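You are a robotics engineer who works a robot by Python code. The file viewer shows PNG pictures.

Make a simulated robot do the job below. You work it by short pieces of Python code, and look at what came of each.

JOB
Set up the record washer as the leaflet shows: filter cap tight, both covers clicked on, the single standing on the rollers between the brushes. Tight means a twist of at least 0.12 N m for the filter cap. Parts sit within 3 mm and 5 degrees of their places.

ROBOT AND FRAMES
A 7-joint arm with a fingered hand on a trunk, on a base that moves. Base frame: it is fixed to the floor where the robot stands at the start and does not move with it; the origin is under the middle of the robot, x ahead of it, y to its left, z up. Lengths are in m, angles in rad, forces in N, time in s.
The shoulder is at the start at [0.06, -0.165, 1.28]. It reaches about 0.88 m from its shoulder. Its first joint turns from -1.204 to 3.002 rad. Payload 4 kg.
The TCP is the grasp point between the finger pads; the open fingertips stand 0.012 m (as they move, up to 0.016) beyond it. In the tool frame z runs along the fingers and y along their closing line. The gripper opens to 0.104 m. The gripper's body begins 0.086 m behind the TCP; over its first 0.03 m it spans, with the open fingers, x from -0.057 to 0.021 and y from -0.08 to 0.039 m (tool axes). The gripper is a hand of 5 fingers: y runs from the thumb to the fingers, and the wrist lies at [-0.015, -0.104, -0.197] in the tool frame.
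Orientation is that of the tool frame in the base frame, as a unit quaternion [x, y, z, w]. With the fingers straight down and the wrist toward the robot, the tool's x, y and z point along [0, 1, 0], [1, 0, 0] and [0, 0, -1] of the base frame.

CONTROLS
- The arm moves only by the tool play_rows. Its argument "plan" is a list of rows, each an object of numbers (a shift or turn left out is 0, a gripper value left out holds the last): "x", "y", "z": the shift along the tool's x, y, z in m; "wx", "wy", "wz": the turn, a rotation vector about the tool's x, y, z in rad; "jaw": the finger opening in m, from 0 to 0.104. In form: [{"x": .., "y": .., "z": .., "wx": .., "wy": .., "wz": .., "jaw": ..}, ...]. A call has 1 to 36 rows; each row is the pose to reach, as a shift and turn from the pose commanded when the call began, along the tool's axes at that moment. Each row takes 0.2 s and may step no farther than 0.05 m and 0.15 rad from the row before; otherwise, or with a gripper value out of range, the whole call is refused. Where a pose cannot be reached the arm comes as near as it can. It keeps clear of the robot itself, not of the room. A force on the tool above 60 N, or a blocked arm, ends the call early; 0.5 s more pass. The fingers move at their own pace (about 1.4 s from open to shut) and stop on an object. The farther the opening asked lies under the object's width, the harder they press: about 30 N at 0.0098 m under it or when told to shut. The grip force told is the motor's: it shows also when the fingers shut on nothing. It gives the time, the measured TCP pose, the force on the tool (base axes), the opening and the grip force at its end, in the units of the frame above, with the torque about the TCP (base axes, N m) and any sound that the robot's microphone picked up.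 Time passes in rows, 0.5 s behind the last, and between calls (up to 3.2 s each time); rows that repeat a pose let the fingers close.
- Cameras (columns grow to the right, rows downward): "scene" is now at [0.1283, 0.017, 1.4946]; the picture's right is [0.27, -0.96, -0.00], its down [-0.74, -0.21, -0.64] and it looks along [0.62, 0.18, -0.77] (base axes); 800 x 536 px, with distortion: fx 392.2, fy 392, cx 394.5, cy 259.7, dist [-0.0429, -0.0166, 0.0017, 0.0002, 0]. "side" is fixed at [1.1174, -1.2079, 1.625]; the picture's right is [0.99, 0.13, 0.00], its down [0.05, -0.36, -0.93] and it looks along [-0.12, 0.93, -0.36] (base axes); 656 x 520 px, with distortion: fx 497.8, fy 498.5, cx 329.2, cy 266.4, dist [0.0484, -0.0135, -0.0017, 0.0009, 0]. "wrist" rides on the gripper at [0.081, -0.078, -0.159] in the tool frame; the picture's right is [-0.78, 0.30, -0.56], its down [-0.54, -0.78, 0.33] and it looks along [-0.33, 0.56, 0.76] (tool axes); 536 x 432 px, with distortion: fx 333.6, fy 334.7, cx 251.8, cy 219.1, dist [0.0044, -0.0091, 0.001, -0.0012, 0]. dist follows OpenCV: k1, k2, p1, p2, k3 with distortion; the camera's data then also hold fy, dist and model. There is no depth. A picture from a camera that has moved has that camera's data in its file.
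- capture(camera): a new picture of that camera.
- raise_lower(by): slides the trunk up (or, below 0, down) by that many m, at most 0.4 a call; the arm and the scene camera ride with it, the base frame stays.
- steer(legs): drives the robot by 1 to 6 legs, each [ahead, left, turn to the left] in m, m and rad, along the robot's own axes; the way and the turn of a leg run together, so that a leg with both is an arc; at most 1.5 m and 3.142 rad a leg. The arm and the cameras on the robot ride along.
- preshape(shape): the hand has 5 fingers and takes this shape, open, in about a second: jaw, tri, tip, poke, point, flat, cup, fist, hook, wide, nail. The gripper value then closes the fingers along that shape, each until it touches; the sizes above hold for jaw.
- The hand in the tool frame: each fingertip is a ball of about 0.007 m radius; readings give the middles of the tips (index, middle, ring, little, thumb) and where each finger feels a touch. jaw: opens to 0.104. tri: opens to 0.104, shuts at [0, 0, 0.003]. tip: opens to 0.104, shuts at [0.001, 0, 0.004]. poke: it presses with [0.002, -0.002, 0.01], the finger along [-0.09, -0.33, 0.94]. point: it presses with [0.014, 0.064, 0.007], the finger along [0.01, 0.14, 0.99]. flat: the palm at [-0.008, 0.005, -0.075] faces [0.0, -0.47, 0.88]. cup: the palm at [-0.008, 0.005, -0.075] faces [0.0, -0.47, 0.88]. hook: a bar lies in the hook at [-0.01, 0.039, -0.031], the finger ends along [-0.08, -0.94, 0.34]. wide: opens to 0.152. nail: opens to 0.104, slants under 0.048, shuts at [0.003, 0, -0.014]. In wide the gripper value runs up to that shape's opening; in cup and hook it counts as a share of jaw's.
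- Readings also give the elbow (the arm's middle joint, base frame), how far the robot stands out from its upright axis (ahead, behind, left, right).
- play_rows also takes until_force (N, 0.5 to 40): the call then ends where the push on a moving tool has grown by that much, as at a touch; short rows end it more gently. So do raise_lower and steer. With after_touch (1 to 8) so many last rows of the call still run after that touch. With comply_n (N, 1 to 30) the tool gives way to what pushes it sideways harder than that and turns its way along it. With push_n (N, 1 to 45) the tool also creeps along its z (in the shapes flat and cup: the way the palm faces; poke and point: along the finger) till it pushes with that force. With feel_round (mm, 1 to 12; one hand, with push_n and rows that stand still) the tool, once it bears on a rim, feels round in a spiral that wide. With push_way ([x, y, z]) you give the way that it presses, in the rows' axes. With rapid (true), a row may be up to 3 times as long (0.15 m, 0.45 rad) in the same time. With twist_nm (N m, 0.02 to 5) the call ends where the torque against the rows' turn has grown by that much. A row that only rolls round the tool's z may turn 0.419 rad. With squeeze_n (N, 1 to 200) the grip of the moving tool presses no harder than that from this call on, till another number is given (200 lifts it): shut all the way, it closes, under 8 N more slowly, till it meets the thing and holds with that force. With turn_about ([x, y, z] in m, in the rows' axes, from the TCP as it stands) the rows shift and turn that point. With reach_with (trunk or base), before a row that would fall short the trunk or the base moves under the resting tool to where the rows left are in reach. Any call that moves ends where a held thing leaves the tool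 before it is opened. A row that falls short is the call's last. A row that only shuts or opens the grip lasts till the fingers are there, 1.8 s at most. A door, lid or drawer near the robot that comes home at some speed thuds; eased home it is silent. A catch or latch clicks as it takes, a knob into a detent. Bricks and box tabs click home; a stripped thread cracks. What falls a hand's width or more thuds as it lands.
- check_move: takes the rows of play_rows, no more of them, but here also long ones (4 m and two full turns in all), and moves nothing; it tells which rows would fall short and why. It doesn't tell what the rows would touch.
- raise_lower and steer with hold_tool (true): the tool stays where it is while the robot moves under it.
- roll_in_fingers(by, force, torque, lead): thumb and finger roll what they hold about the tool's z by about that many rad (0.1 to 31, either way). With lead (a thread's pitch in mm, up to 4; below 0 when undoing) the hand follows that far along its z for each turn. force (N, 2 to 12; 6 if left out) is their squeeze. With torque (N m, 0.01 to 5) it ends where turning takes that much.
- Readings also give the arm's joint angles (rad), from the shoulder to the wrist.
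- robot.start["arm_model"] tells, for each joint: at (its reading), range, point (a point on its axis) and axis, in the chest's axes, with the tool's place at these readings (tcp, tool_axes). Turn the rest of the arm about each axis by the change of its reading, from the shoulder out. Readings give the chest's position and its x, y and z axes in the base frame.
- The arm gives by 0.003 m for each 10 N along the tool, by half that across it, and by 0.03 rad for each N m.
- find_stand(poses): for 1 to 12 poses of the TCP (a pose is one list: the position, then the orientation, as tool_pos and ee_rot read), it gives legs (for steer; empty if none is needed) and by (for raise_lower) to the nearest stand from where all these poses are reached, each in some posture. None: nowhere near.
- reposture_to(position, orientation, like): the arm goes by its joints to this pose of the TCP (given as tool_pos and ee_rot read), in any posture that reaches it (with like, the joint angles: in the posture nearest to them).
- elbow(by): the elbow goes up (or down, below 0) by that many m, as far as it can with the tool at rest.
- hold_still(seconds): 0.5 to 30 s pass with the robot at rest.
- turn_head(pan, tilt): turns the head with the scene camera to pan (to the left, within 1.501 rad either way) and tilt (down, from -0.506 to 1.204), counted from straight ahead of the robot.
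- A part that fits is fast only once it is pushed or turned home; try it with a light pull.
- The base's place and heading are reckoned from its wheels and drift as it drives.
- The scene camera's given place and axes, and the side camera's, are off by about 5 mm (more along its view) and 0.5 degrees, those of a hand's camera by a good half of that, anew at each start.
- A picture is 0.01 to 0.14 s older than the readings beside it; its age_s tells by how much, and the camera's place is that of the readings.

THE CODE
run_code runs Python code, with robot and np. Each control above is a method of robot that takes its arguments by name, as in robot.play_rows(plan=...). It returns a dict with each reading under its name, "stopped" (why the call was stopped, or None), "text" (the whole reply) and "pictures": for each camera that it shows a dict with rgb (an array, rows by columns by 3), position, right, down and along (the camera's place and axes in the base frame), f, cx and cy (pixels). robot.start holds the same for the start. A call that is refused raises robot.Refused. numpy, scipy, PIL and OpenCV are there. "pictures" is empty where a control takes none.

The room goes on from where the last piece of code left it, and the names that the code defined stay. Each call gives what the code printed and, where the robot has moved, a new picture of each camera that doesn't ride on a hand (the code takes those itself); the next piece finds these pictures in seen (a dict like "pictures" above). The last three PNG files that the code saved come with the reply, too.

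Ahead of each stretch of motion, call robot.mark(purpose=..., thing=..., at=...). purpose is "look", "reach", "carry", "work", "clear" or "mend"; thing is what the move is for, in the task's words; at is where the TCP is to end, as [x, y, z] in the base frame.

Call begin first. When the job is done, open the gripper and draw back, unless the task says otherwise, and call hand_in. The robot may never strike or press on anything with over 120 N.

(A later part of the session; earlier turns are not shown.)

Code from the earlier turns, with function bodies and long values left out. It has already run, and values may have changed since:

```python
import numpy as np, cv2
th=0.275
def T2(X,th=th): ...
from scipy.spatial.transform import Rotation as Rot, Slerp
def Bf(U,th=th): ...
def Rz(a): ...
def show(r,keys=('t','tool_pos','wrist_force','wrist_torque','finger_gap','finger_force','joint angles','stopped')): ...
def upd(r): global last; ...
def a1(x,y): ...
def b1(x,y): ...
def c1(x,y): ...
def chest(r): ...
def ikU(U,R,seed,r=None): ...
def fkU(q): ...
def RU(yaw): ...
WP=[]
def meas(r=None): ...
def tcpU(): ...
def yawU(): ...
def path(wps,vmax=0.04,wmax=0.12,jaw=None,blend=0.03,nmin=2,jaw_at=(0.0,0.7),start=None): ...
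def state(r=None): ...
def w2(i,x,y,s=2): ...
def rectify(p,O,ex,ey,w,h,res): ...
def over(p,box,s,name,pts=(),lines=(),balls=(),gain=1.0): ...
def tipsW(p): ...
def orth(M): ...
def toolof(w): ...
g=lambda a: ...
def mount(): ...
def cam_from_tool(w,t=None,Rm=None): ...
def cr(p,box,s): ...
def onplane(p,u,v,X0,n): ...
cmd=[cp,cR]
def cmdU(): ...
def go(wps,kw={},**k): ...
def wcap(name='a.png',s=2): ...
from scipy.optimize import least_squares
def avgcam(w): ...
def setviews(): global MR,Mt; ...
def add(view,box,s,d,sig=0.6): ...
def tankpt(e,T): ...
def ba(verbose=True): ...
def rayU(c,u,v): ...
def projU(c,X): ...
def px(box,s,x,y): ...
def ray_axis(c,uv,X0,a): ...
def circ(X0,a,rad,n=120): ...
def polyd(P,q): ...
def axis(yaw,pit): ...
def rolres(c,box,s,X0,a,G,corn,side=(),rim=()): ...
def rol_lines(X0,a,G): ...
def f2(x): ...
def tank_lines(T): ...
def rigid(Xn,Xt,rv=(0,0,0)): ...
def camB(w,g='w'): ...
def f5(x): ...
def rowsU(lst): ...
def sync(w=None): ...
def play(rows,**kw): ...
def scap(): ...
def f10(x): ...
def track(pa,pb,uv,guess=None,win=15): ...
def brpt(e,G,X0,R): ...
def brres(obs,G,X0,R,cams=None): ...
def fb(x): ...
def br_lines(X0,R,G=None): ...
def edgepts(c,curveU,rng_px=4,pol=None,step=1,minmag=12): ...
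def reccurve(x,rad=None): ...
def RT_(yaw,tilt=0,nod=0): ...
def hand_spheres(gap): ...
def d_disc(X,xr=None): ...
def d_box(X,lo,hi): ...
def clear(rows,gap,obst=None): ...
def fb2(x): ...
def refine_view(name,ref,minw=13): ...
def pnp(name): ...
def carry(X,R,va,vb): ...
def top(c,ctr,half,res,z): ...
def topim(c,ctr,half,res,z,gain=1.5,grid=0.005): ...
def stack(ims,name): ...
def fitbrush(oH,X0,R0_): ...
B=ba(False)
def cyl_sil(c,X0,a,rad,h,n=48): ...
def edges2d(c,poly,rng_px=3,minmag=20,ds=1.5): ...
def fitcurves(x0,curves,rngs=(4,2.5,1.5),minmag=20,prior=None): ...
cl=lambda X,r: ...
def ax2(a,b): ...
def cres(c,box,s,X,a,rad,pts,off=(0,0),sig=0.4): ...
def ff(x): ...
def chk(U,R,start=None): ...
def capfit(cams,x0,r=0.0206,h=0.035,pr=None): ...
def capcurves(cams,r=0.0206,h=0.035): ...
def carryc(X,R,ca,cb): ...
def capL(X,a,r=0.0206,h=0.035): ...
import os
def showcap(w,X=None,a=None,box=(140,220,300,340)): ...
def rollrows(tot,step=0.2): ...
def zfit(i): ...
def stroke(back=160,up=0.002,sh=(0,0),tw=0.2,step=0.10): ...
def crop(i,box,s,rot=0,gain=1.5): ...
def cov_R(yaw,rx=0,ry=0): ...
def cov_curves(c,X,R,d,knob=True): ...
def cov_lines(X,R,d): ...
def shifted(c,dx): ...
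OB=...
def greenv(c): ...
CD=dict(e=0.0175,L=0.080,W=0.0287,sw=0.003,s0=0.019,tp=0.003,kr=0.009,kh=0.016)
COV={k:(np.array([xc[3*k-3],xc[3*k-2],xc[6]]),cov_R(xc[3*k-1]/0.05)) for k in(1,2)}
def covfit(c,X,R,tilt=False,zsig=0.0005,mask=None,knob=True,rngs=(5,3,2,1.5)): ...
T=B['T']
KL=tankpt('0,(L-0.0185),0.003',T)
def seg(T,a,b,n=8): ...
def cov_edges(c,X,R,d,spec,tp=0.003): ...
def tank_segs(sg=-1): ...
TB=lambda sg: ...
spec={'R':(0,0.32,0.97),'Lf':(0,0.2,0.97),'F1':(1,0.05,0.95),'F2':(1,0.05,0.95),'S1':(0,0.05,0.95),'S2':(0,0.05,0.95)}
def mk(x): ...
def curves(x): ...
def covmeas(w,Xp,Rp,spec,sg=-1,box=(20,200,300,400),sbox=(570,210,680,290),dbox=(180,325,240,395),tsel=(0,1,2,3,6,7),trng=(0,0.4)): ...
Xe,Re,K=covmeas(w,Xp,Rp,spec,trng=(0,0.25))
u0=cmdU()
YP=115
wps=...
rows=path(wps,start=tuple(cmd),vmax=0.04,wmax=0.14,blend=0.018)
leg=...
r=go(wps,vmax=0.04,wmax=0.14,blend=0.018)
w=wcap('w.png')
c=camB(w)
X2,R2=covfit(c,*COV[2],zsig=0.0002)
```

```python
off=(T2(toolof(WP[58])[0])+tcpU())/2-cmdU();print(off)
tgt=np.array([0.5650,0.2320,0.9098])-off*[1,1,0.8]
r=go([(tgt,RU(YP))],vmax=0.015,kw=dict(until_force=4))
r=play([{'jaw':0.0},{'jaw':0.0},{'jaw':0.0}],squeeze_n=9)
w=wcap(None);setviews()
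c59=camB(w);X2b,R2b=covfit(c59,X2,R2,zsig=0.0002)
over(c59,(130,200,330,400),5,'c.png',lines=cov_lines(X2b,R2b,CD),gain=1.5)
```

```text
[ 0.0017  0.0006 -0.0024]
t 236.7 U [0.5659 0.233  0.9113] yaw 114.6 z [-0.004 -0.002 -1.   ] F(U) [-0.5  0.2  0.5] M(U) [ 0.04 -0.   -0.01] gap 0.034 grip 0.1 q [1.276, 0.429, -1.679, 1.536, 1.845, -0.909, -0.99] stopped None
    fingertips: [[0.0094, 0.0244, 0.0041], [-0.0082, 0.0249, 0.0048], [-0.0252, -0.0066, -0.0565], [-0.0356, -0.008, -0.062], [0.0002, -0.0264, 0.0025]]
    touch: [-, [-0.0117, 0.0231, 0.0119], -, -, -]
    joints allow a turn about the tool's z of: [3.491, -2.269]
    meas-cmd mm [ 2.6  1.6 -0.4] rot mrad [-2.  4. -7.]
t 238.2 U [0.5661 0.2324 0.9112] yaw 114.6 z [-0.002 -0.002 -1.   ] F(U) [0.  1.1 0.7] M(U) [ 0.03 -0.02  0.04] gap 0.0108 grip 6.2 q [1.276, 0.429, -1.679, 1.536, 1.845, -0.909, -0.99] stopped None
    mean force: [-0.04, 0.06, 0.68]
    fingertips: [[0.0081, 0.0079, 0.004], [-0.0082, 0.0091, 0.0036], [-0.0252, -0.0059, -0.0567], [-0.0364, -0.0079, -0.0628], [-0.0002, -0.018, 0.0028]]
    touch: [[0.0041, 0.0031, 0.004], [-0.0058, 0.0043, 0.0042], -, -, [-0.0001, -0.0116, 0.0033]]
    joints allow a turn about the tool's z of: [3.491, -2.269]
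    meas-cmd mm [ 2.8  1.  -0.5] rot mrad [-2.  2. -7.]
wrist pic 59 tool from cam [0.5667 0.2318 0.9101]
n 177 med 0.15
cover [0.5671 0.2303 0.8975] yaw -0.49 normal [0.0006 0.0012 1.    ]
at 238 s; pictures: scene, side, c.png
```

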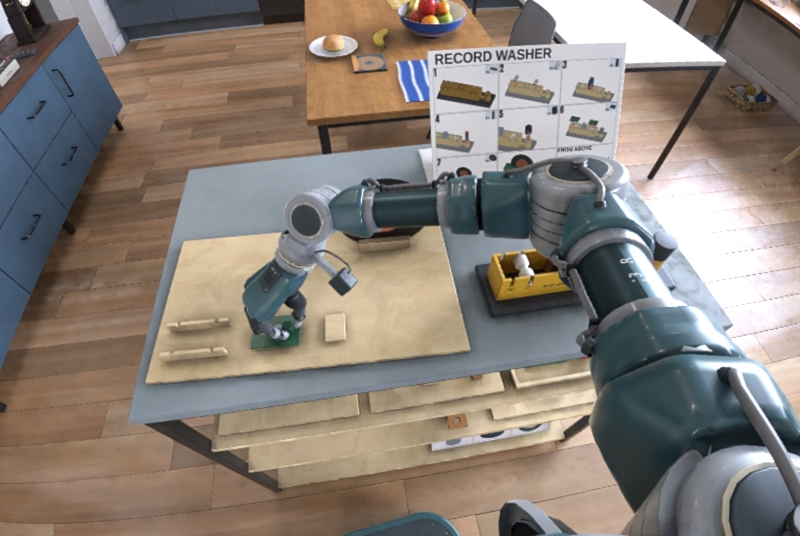

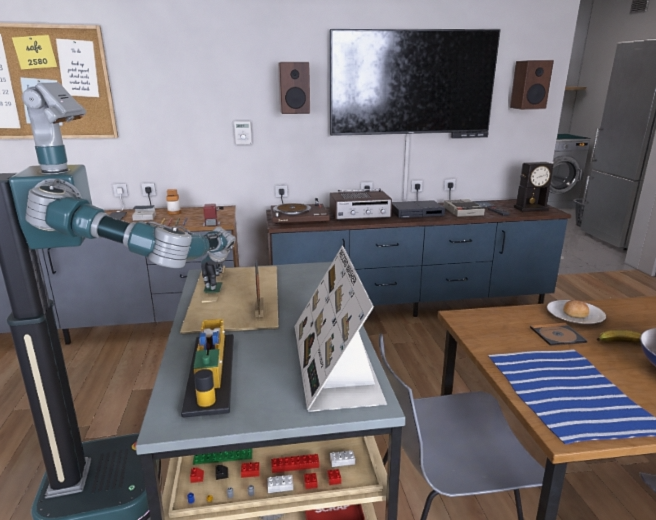

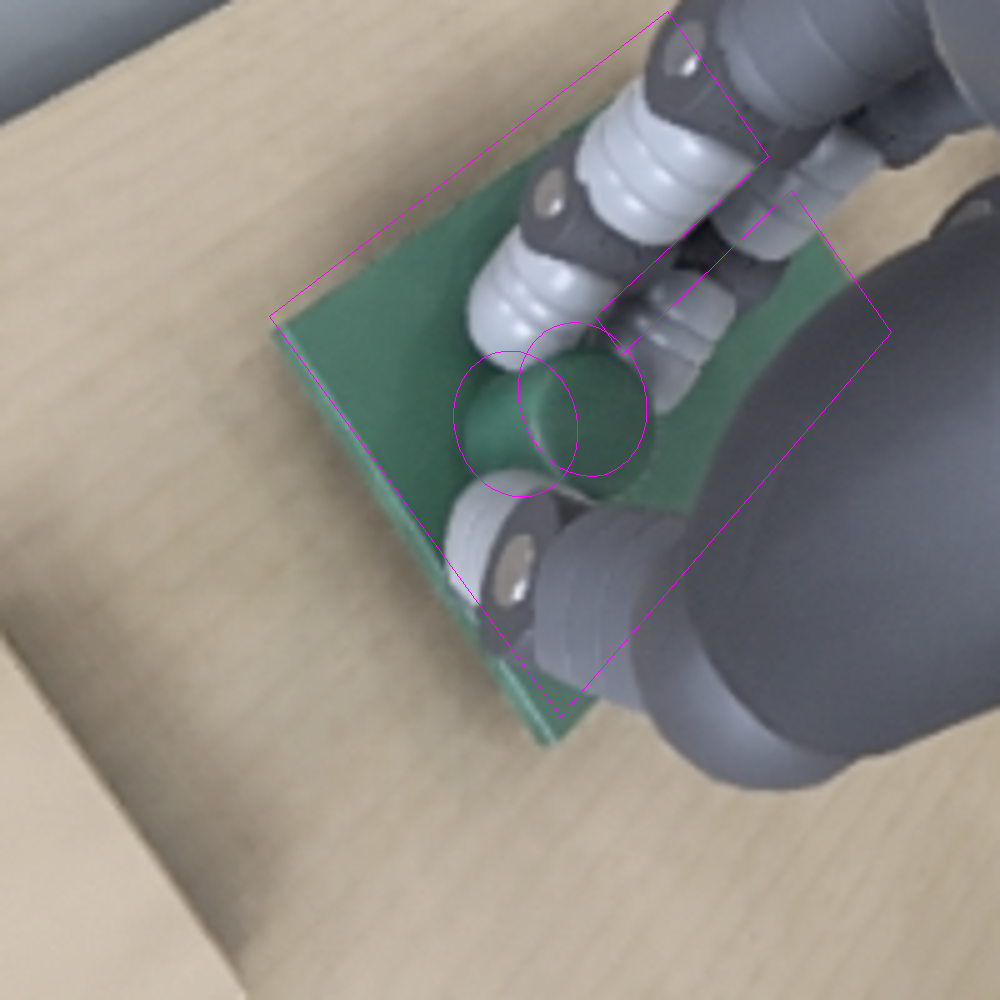

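```python
box=(130,200,330,400)
def covinit(c,X,R,pts,box,s):
    def mk(x): return np.r_[x[:2],X[2]],Rz(x[2])@R
    def f(x):
        X_,R_=mk(x);return np.concatenate([projU(c,X_+R_@np.array(P_))[0]-np.array([box[0]+p[0]/s-0.5,box[1]+p[1]/s-0.5]) for P_,p in pts])
    x=least_squares(f,np.r_[X[:2],0],x_scale=[0.001,0.001,0.02]).x;print('res',f(x).round(1));return mk(x)
W_,e_=CD['W'],CD['e']
Xi,Ri=covinit(c59,X2b,R2b,[((-W_,-e_,0),(281,326)),((W_,-e_,0),(556,738)),((0,0,CD['kh']),(593,422))],box,5)
spec2={'Lf':(0,0.03,0.68),'E':(1,0.03,0.55),'E_':(1,0.8,0.97),'R':(0,0.01,0.09),'F1':(0,0.35,0.65)}
def covfit2(c,Xp,Rp,spec,tsig=0.02,zsig=0.002,knob=True,rngs=(2.5,1.5,1.2)):
    def mk(x): return x[:3],Rot.from_rotvec(x[3:6]/0.05).as_matrix()@Rp
    def curves(x):
        X_,R_=mk(x);return cov_edges(c,X_,R_,CD,spec)+([(c,projU(c,circ(X_+R_[:,2]*CD['kh'],R_[:,2],CD['kr'])))] if knob else [])
    x=fitcurves(np.r_[Xp,0,0,0],curves,rngs=rngs,minmag=14,prior=lambda x:np.r_[[(x[2]-Xp[2])/zsig/3]*25,[x[3]/0.05/tsig/3]*25,[x[4]/0.05/tsig/3]*25])
    X,R=mk(x);print('cover',X,'yaw',np.degrees(np.arctan2(R[1,0],R[0,0])).round(2),'n',R[:,2]);return X,R
X2c,R2c=covfit2(c59,Xi,Ri,spec2,tsig=0.002,zsig=0.0002)
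over(c59,box,5,'c.png',lines=cov_lines(X2c,R2c,CD),gain=1.5)
```

```text
res [ 0.1 -0.   0.2  0.5 -0.2 -0.5]
n 183 med 0.05
cover [0.5698 0.2299 0.8975] yaw -3.57 n [0.0006 0.0011 1.    ]
at 238 s; pictures: c.png
```

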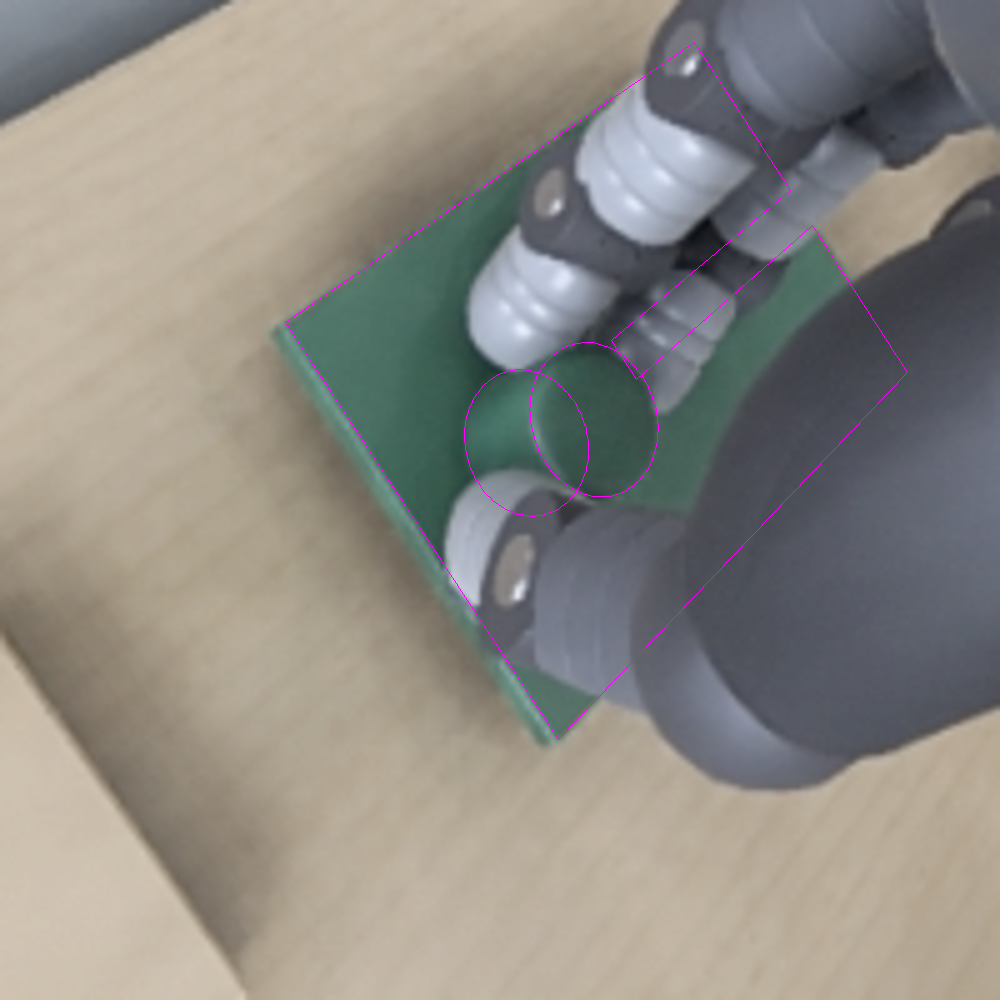

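```python
robot.mark(purpose='carry',thing='second cover',at=list(Bf(KL+[0,0,0.013])))
Ut,Rt=rigid(X2c,KL+[0.0025,0.0005,0.0150],(0,0,-176.0));print(Ut)
u0=cmdU();yw=YP-176.0
wps=[(u0+[0,0,0.028],None),([0.568,0.17,0.985],RU(YP-35)),([0.580,0.02,1.015],RU(YP-105)),([Ut[0],Ut[1]+0.02,1.015],RU(yw+4)),(Ut+[0,0,0.02],Rt),(Ut,Rt)]
rows=path(wps,start=tuple(cmd),vmax=0.03,wmax=0.13,blend=0.012);print(len(rows),clear(rows,0.02,OB))
r=go(wps,vmax=0.03,wmax=0.13,blend=0.012)
w=wcap('w.png');setviews()
c=camB(w);Xp,Rp=carryc(X2c,R2c,c59,c);print(Xp,np.degrees(np.arctan2(Rp[1,0],Rp[0,0])))
over(c,(130,200,330,400),5,'c.png',lines=cov_lines(Xp,Rp,CD)+TB(1),gain=1.5)
```

```text
[ 0.6101 -0.152   0.9886]
28 {'record': (0.0915, 12, [-0.045, 0.036, -0.064]), 'cap': (0.2063, 26, [-0.045, 0.035, -0.08]), 'brush': (0.0486, 27, [-0.028, 0.028, -0.047]), 'cover1': (0.1496, 26, [-0.045, 0.035, -0.08])}
t 244.3 U [ 0.6099 -0.1518  0.9873] yaw -61.1 z [ 0.004 -0.004 -1.   ] F(U) [-0.4 -0.5 -1.8] M(U) [-0.03 -0.02  0.01] gap 0.0086 grip 6.3 q [1.323, 1.134, -1.595, 2.096, 0.805, -1.773, 2.142] stopped None
    fingertips: [[0.0088, 0.0055, 0.004], [-0.0088, 0.009, 0.005], [-0.0251, -0.0033, -0.0663], [-0.037, -0.0051, -0.0713], [-0.0002, -0.0181, 0.0033]]
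    touch: [[0.0048, 0.0015, 0.004], [-0.0077, 0.005, 0.0032], -, -, [0.0005, -0.012, 0.0025]]
    joints allow a turn about the tool's z of: [1.047, -4.712]
    meas-cmd mm [-0.2  0.2 -1.3] rot mrad [-4. -4. -2.]
wrist pic 60 tool from cam [ 0.6093 -0.1529  0.9863]
[ 0.6061 -0.1505  0.9736] -179.36778919932323
at 244 s; pictures: scene, side, w.png, c.png
```

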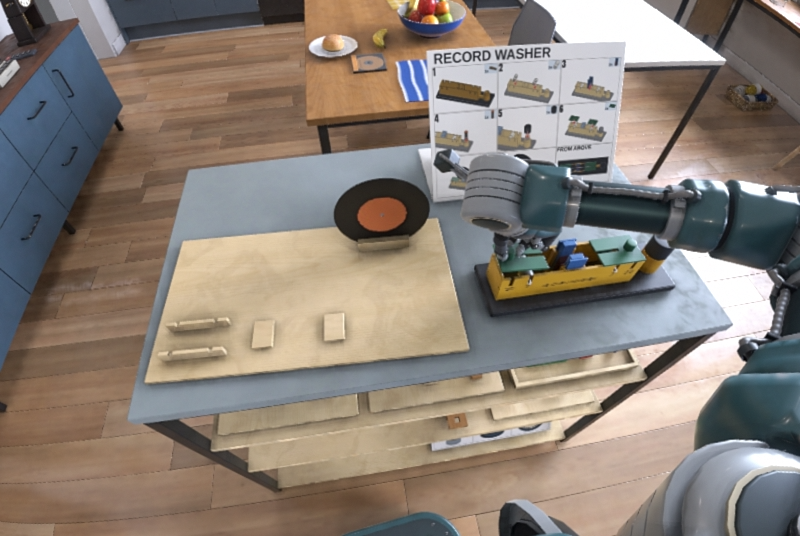

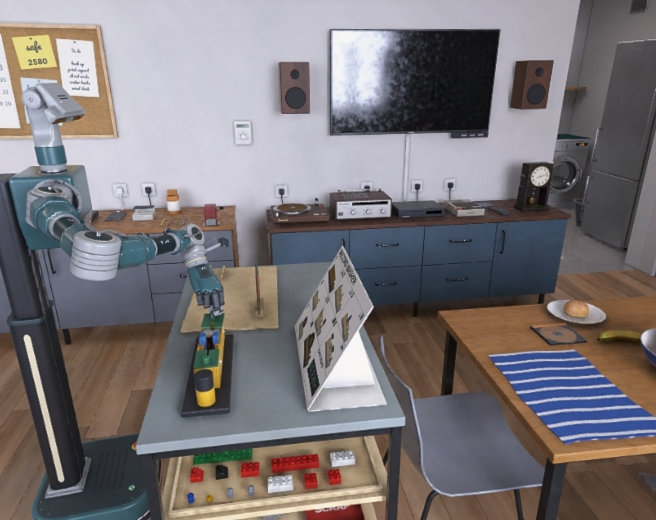

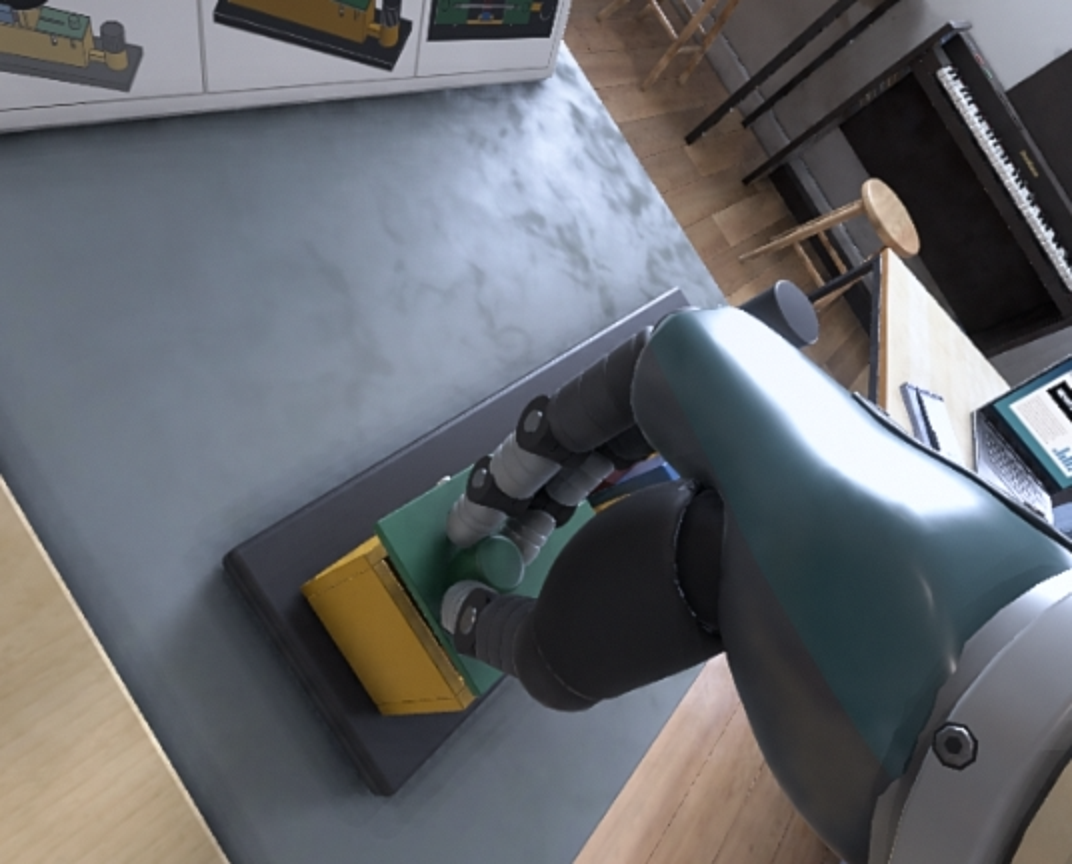

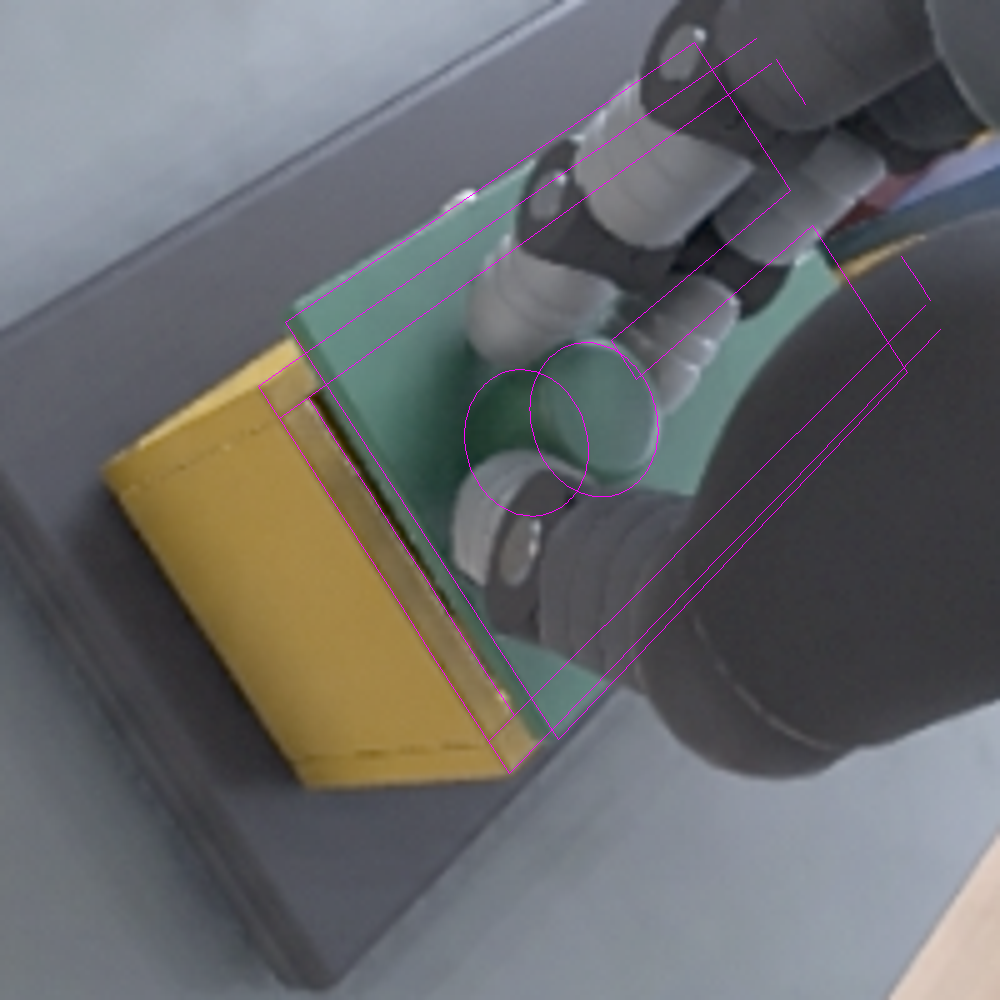

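```python
c60=camB(WP[60])
Xi,Ri=covinit(c60,Xp,Rp,[((-W_,-e_,0),(302,306)),((W_,-e_,0),(555,729)),((0,0,CD['kh']),(598,406))],box,5)
spec2={'Lf':(0,0.03,0.30),'Lf_':(0,0.42,0.55),'E':(1,0.1,0.9),'R':(0,0.01,0.1),'F1':(0,0.6,0.9)}
def covmeas2(w,Xp,Rp,spec=spec2,tsig=0.02,zsig=0.002):
    c=camB(w);X,R=covfit2(c,Xp,Rp,spec,tsig=tsig,zsig=zsig)
    sg=[seg(T,'-W,L,0','W,L,0'),seg(T,'-W,L,-H','W,L,-H'),seg(T,'-W,L,-0.004','-W,L,-H'),seg(T,'W,L,-H','W,L-0.012,-H'),seg(T,'W,L,-0.004','W,L,-H')]
    use=[1,2,4,0]
    def curves(x): return [(c,projU(c,sg[i]+np.r_[x,0])) for i in use]
    dx=fitcurves([0,0],curves,rngs=(2,1.2),minmag=14);print('tank seems shifted by mm',(1000*dx).round(2))
    K=KL+np.r_[dx,0];print('cover - place mm',(1000*(X-K)).round(1))
    S,D=scap();cs=camB(S,'s');cd=dict(B['cams']['D']);cd['rgb']=D['rgb']
    Ls=cov_lines(X,R,CD)
    over(c,(140,220,310,370),8,'a.png',lines=Ls+[(l+np.r_[dx,0])@Rz(th).T for l in sg],gain=1.5)
    over(cs,(475,225,595,305),11,'b.png',lines=Ls[:1]+TB(1),gain=1.3)
    over(cd,(185,295,240,365),13,'c.png',lines=Ls[:1]+TB(1),gain=1.3)
    return X,R,K
X2d,R2d,K=covmeas2(WP[60],Xi,Ri)
```

```text
res [-0.8 -0.5  0.1 -0.1  0.8  0.5]
n 184 med 0.25
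cover [ 0.6067 -0.1493  0.9758] yaw 177.8 n [ 0.0139 -0.0023  0.9999]
n 143 med 0.2
tank seems shifted by mm [-0.09  0.15]
cover - place mm [ 5.8  2.1 16.4]
at 244 s; pictures: a.png, b.png, c.png
```

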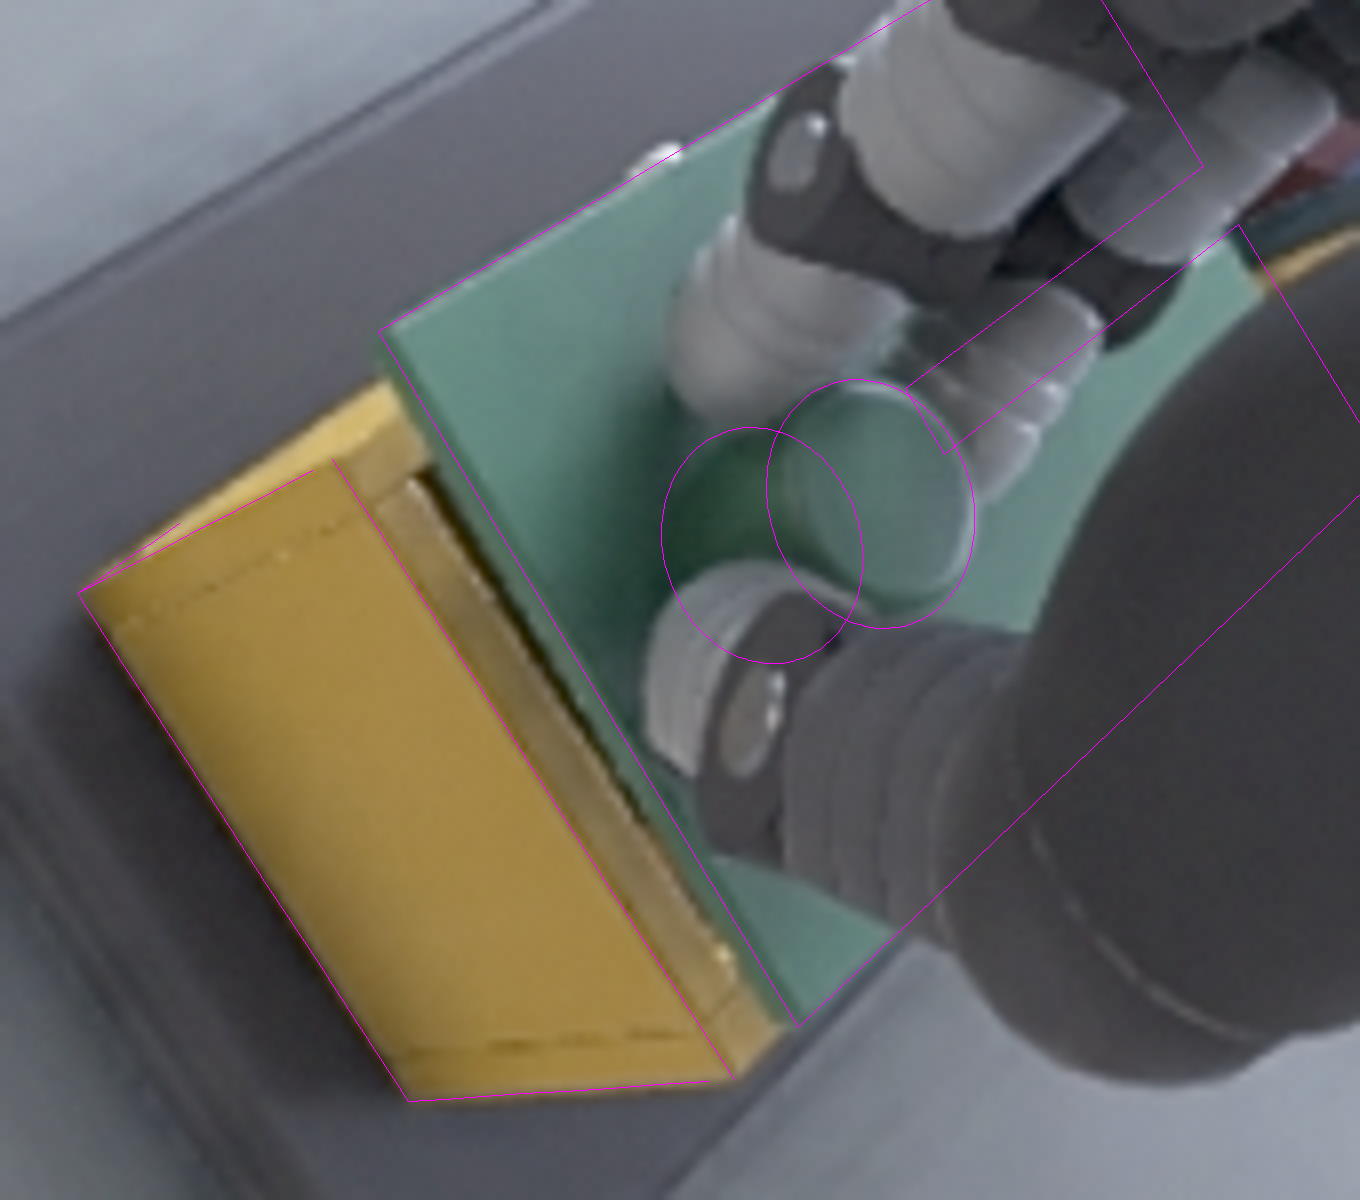

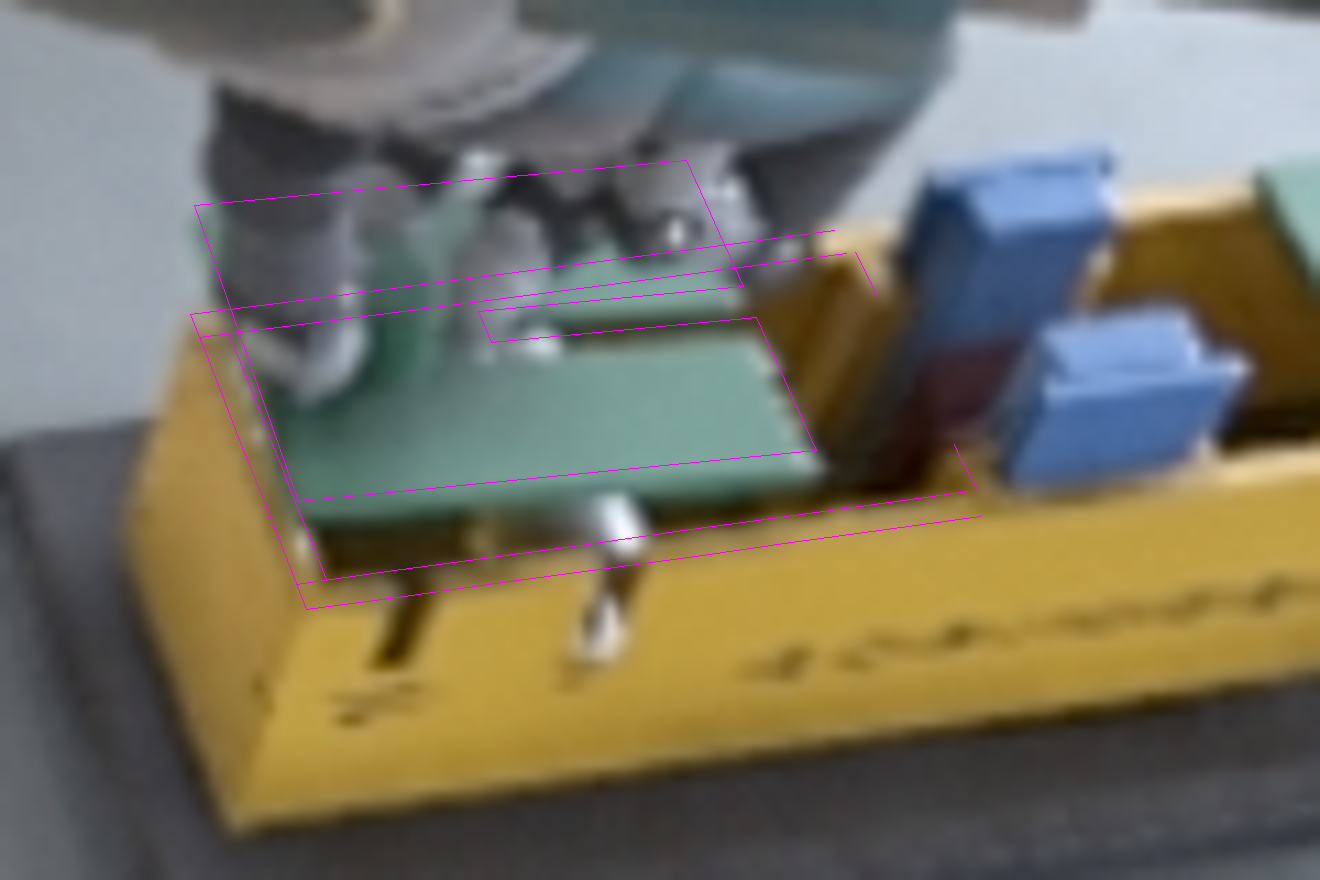

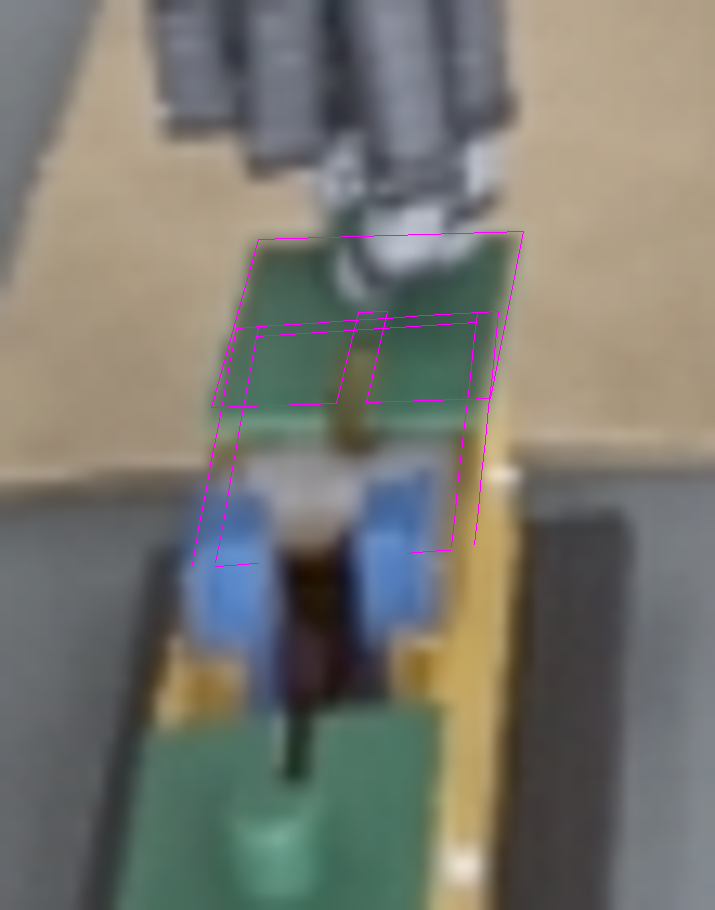

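```python
Xi=X2d.copy();d_=X2d-T2(c60['position']);Xi=X2d+d_*(0.9738-X2d[2])/d_[2];print(Xi)
spec2={'Lf':(0,0.03,0.30),'Lf_':(0,0.42,0.55),'E':(1,0.1,0.9),'R':(0,0.01,0.1),'F1':(0,0.65,0.95)}
X2d,R2d,K=covmeas2(WP[60],Xi,R2d,spec2,tsig=0.04,zsig=0.0002)
```

```text
[ 0.6063 -0.1505  0.9738]
n 178 med 0.07
cover [ 0.6066 -0.1499  0.9738] yaw 176.83 n [ 0.0125 -0.0095  0.9999]
n 143 med 0.2
tank seems shifted by mm [-0.09  0.15]
cover - place mm [ 5.7  1.5 14.4]
at 244 s; pictures: a.png, b.png, c.png
```

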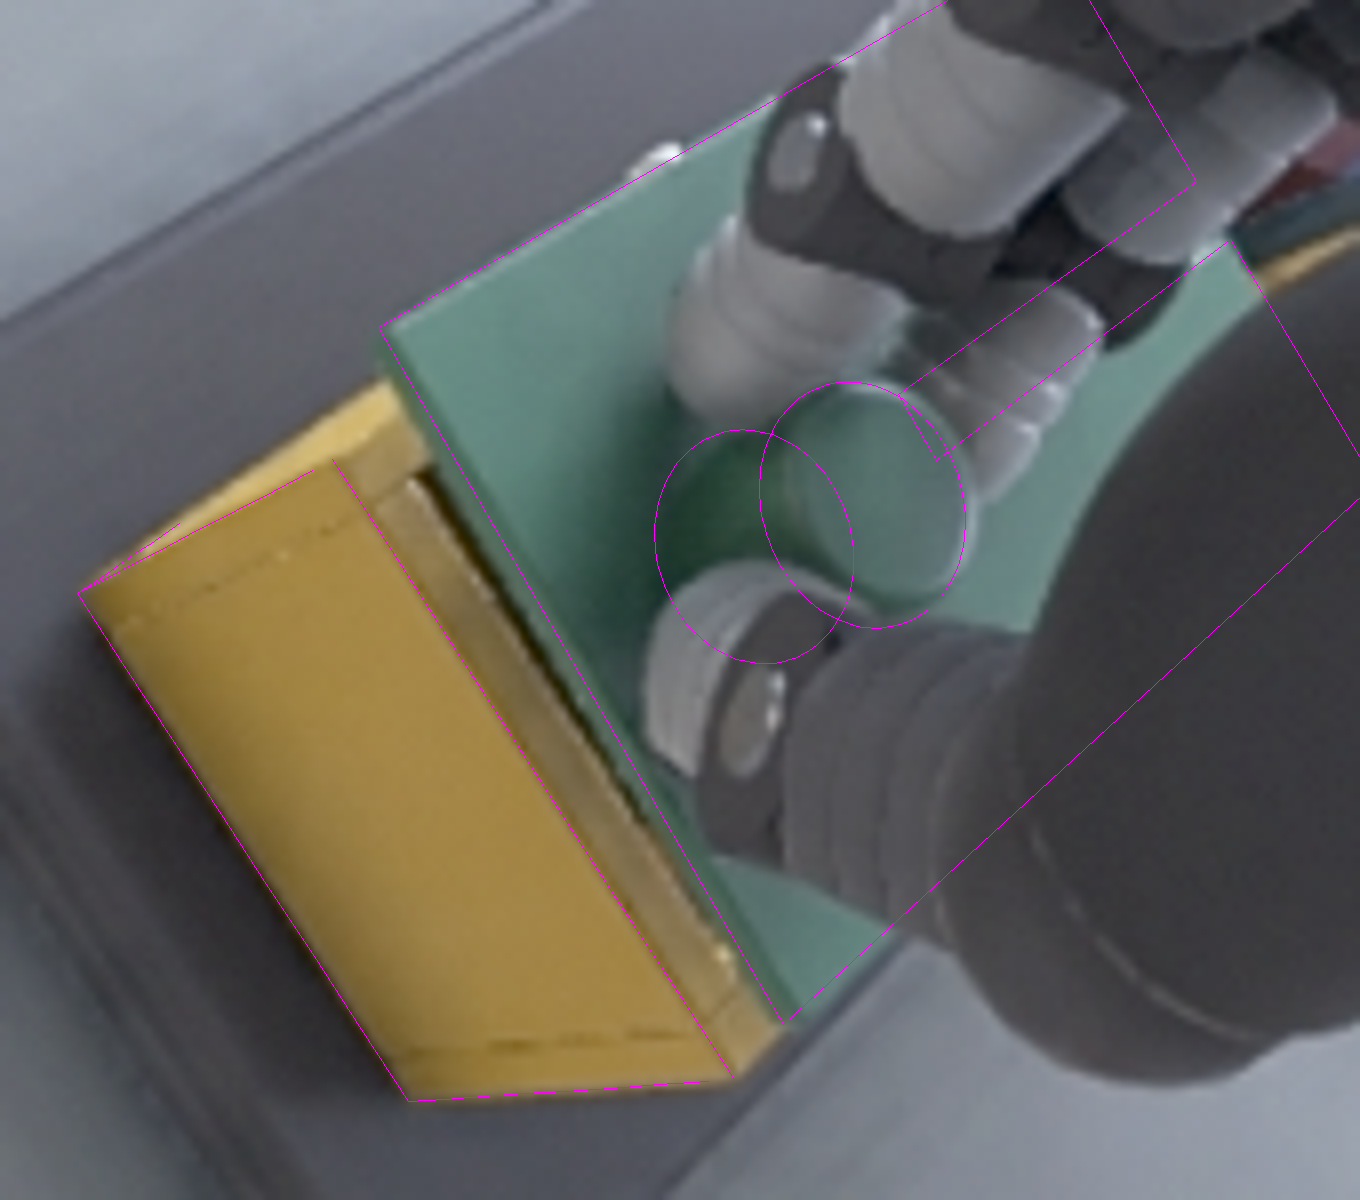

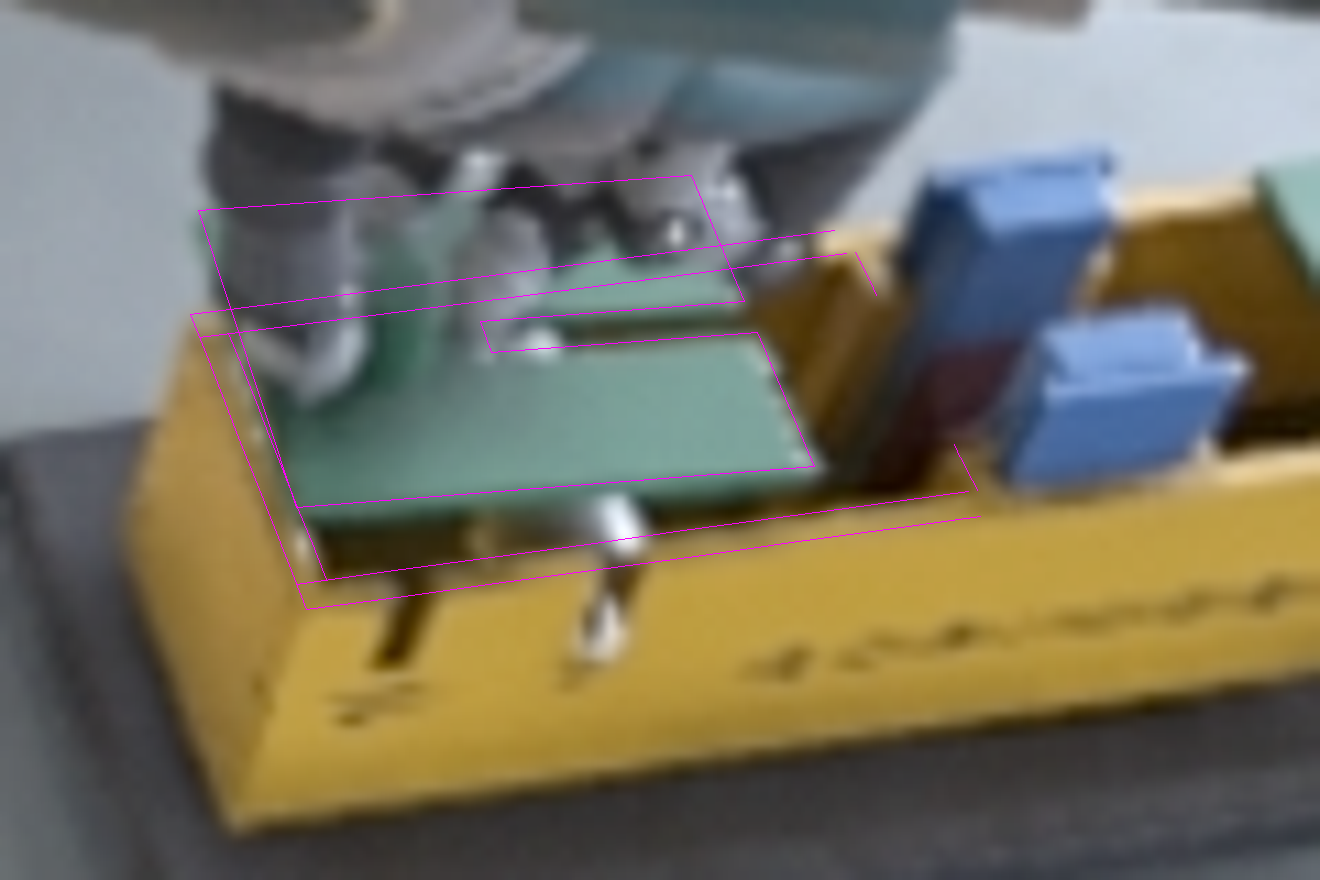

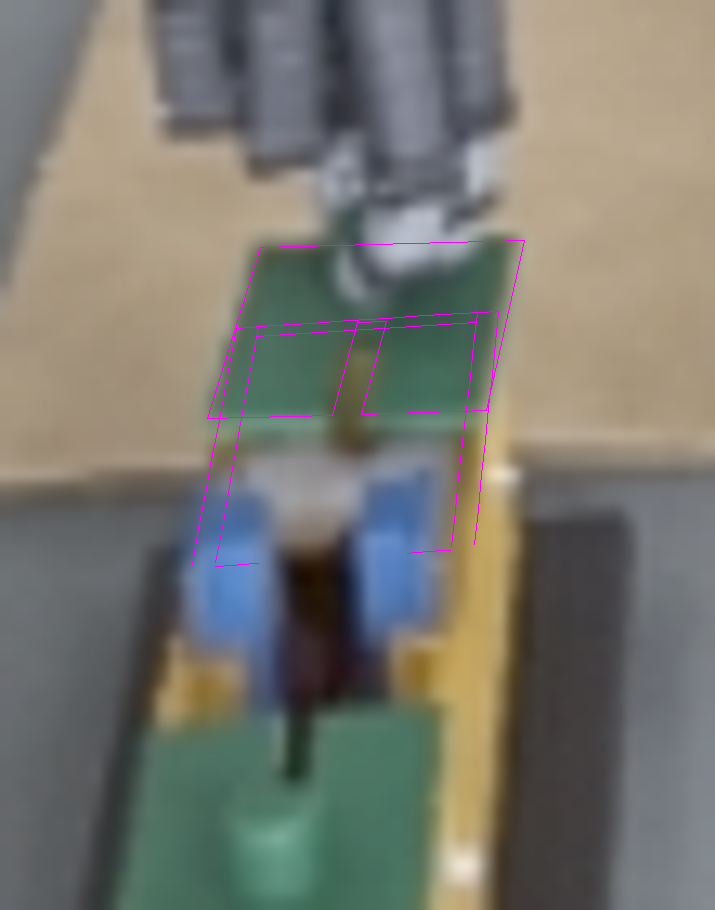

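```python
Xn=np.array([0.6065,-0.1503,0.9738])
Ut,Rt=rigid(Xn,[KL[0]-0.0001,KL[1]-0.0002,0.9680],(0,-0.4,3.0))
r=go([(Ut,Rt)],vmax=0.004,wmax=0.03,kw=dict(until_force=3))
w=wcap(None);setviews()
Xp,Rp=carryc(Xn,Rz(0.007)@R2d,c60,camB(w));print(Xp)
X2e,R2e,K=covmeas2(w,Xp,Rp,spec2,tsig=0.03,zsig=0.0002)
```

```text
t 245.7 U [ 0.6048 -0.1522  0.9824] yaw -58.2 z [ 0.006 -0.001 -1.   ] F(U) [-1.  -0.1 -0.1] M(U) [ 0.02  0.01 -0.05] gap 0.0087 grip 5.9 q [1.309, 1.157, -1.606, 2.124, 0.773, -1.737, 2.112] stopped None
    fingertips: [[0.0088, 0.0055, 0.004], [-0.0088, 0.009, 0.005], [-0.0251, -0.0033, -0.0663], [-0.037, -0.0051, -0.0713], [-0.0002, -0.0181, 0.0033]]
    touch: [[0.0046, 0.0021, 0.0046], [-0.0071, 0.0035, 0.0046], -, -, [0.0007, -0.0116, 0.0022]]
    joints allow a turn about the tool's z of: [1.047, -4.712]
    meas-cmd mm [ 0.3  1.  -0.4] rot mrad [-1.  1. -4.]
wrist pic 61 tool from cam [ 0.6059 -0.1512  0.9807]
[ 0.6022 -0.1498  0.9685]
n 175 med 0.16
cover [ 0.6022 -0.1496  0.9685] yaw -179.69 n [ 0.0254 -0.0207  0.9995]
n 160 med 0.31
tank seems shifted by mm [0.75 0.34]
cover - place mm [0.5 1.6 9.2]
at 246 s; pictures: scene, side, a.png, b.png, c.png
```

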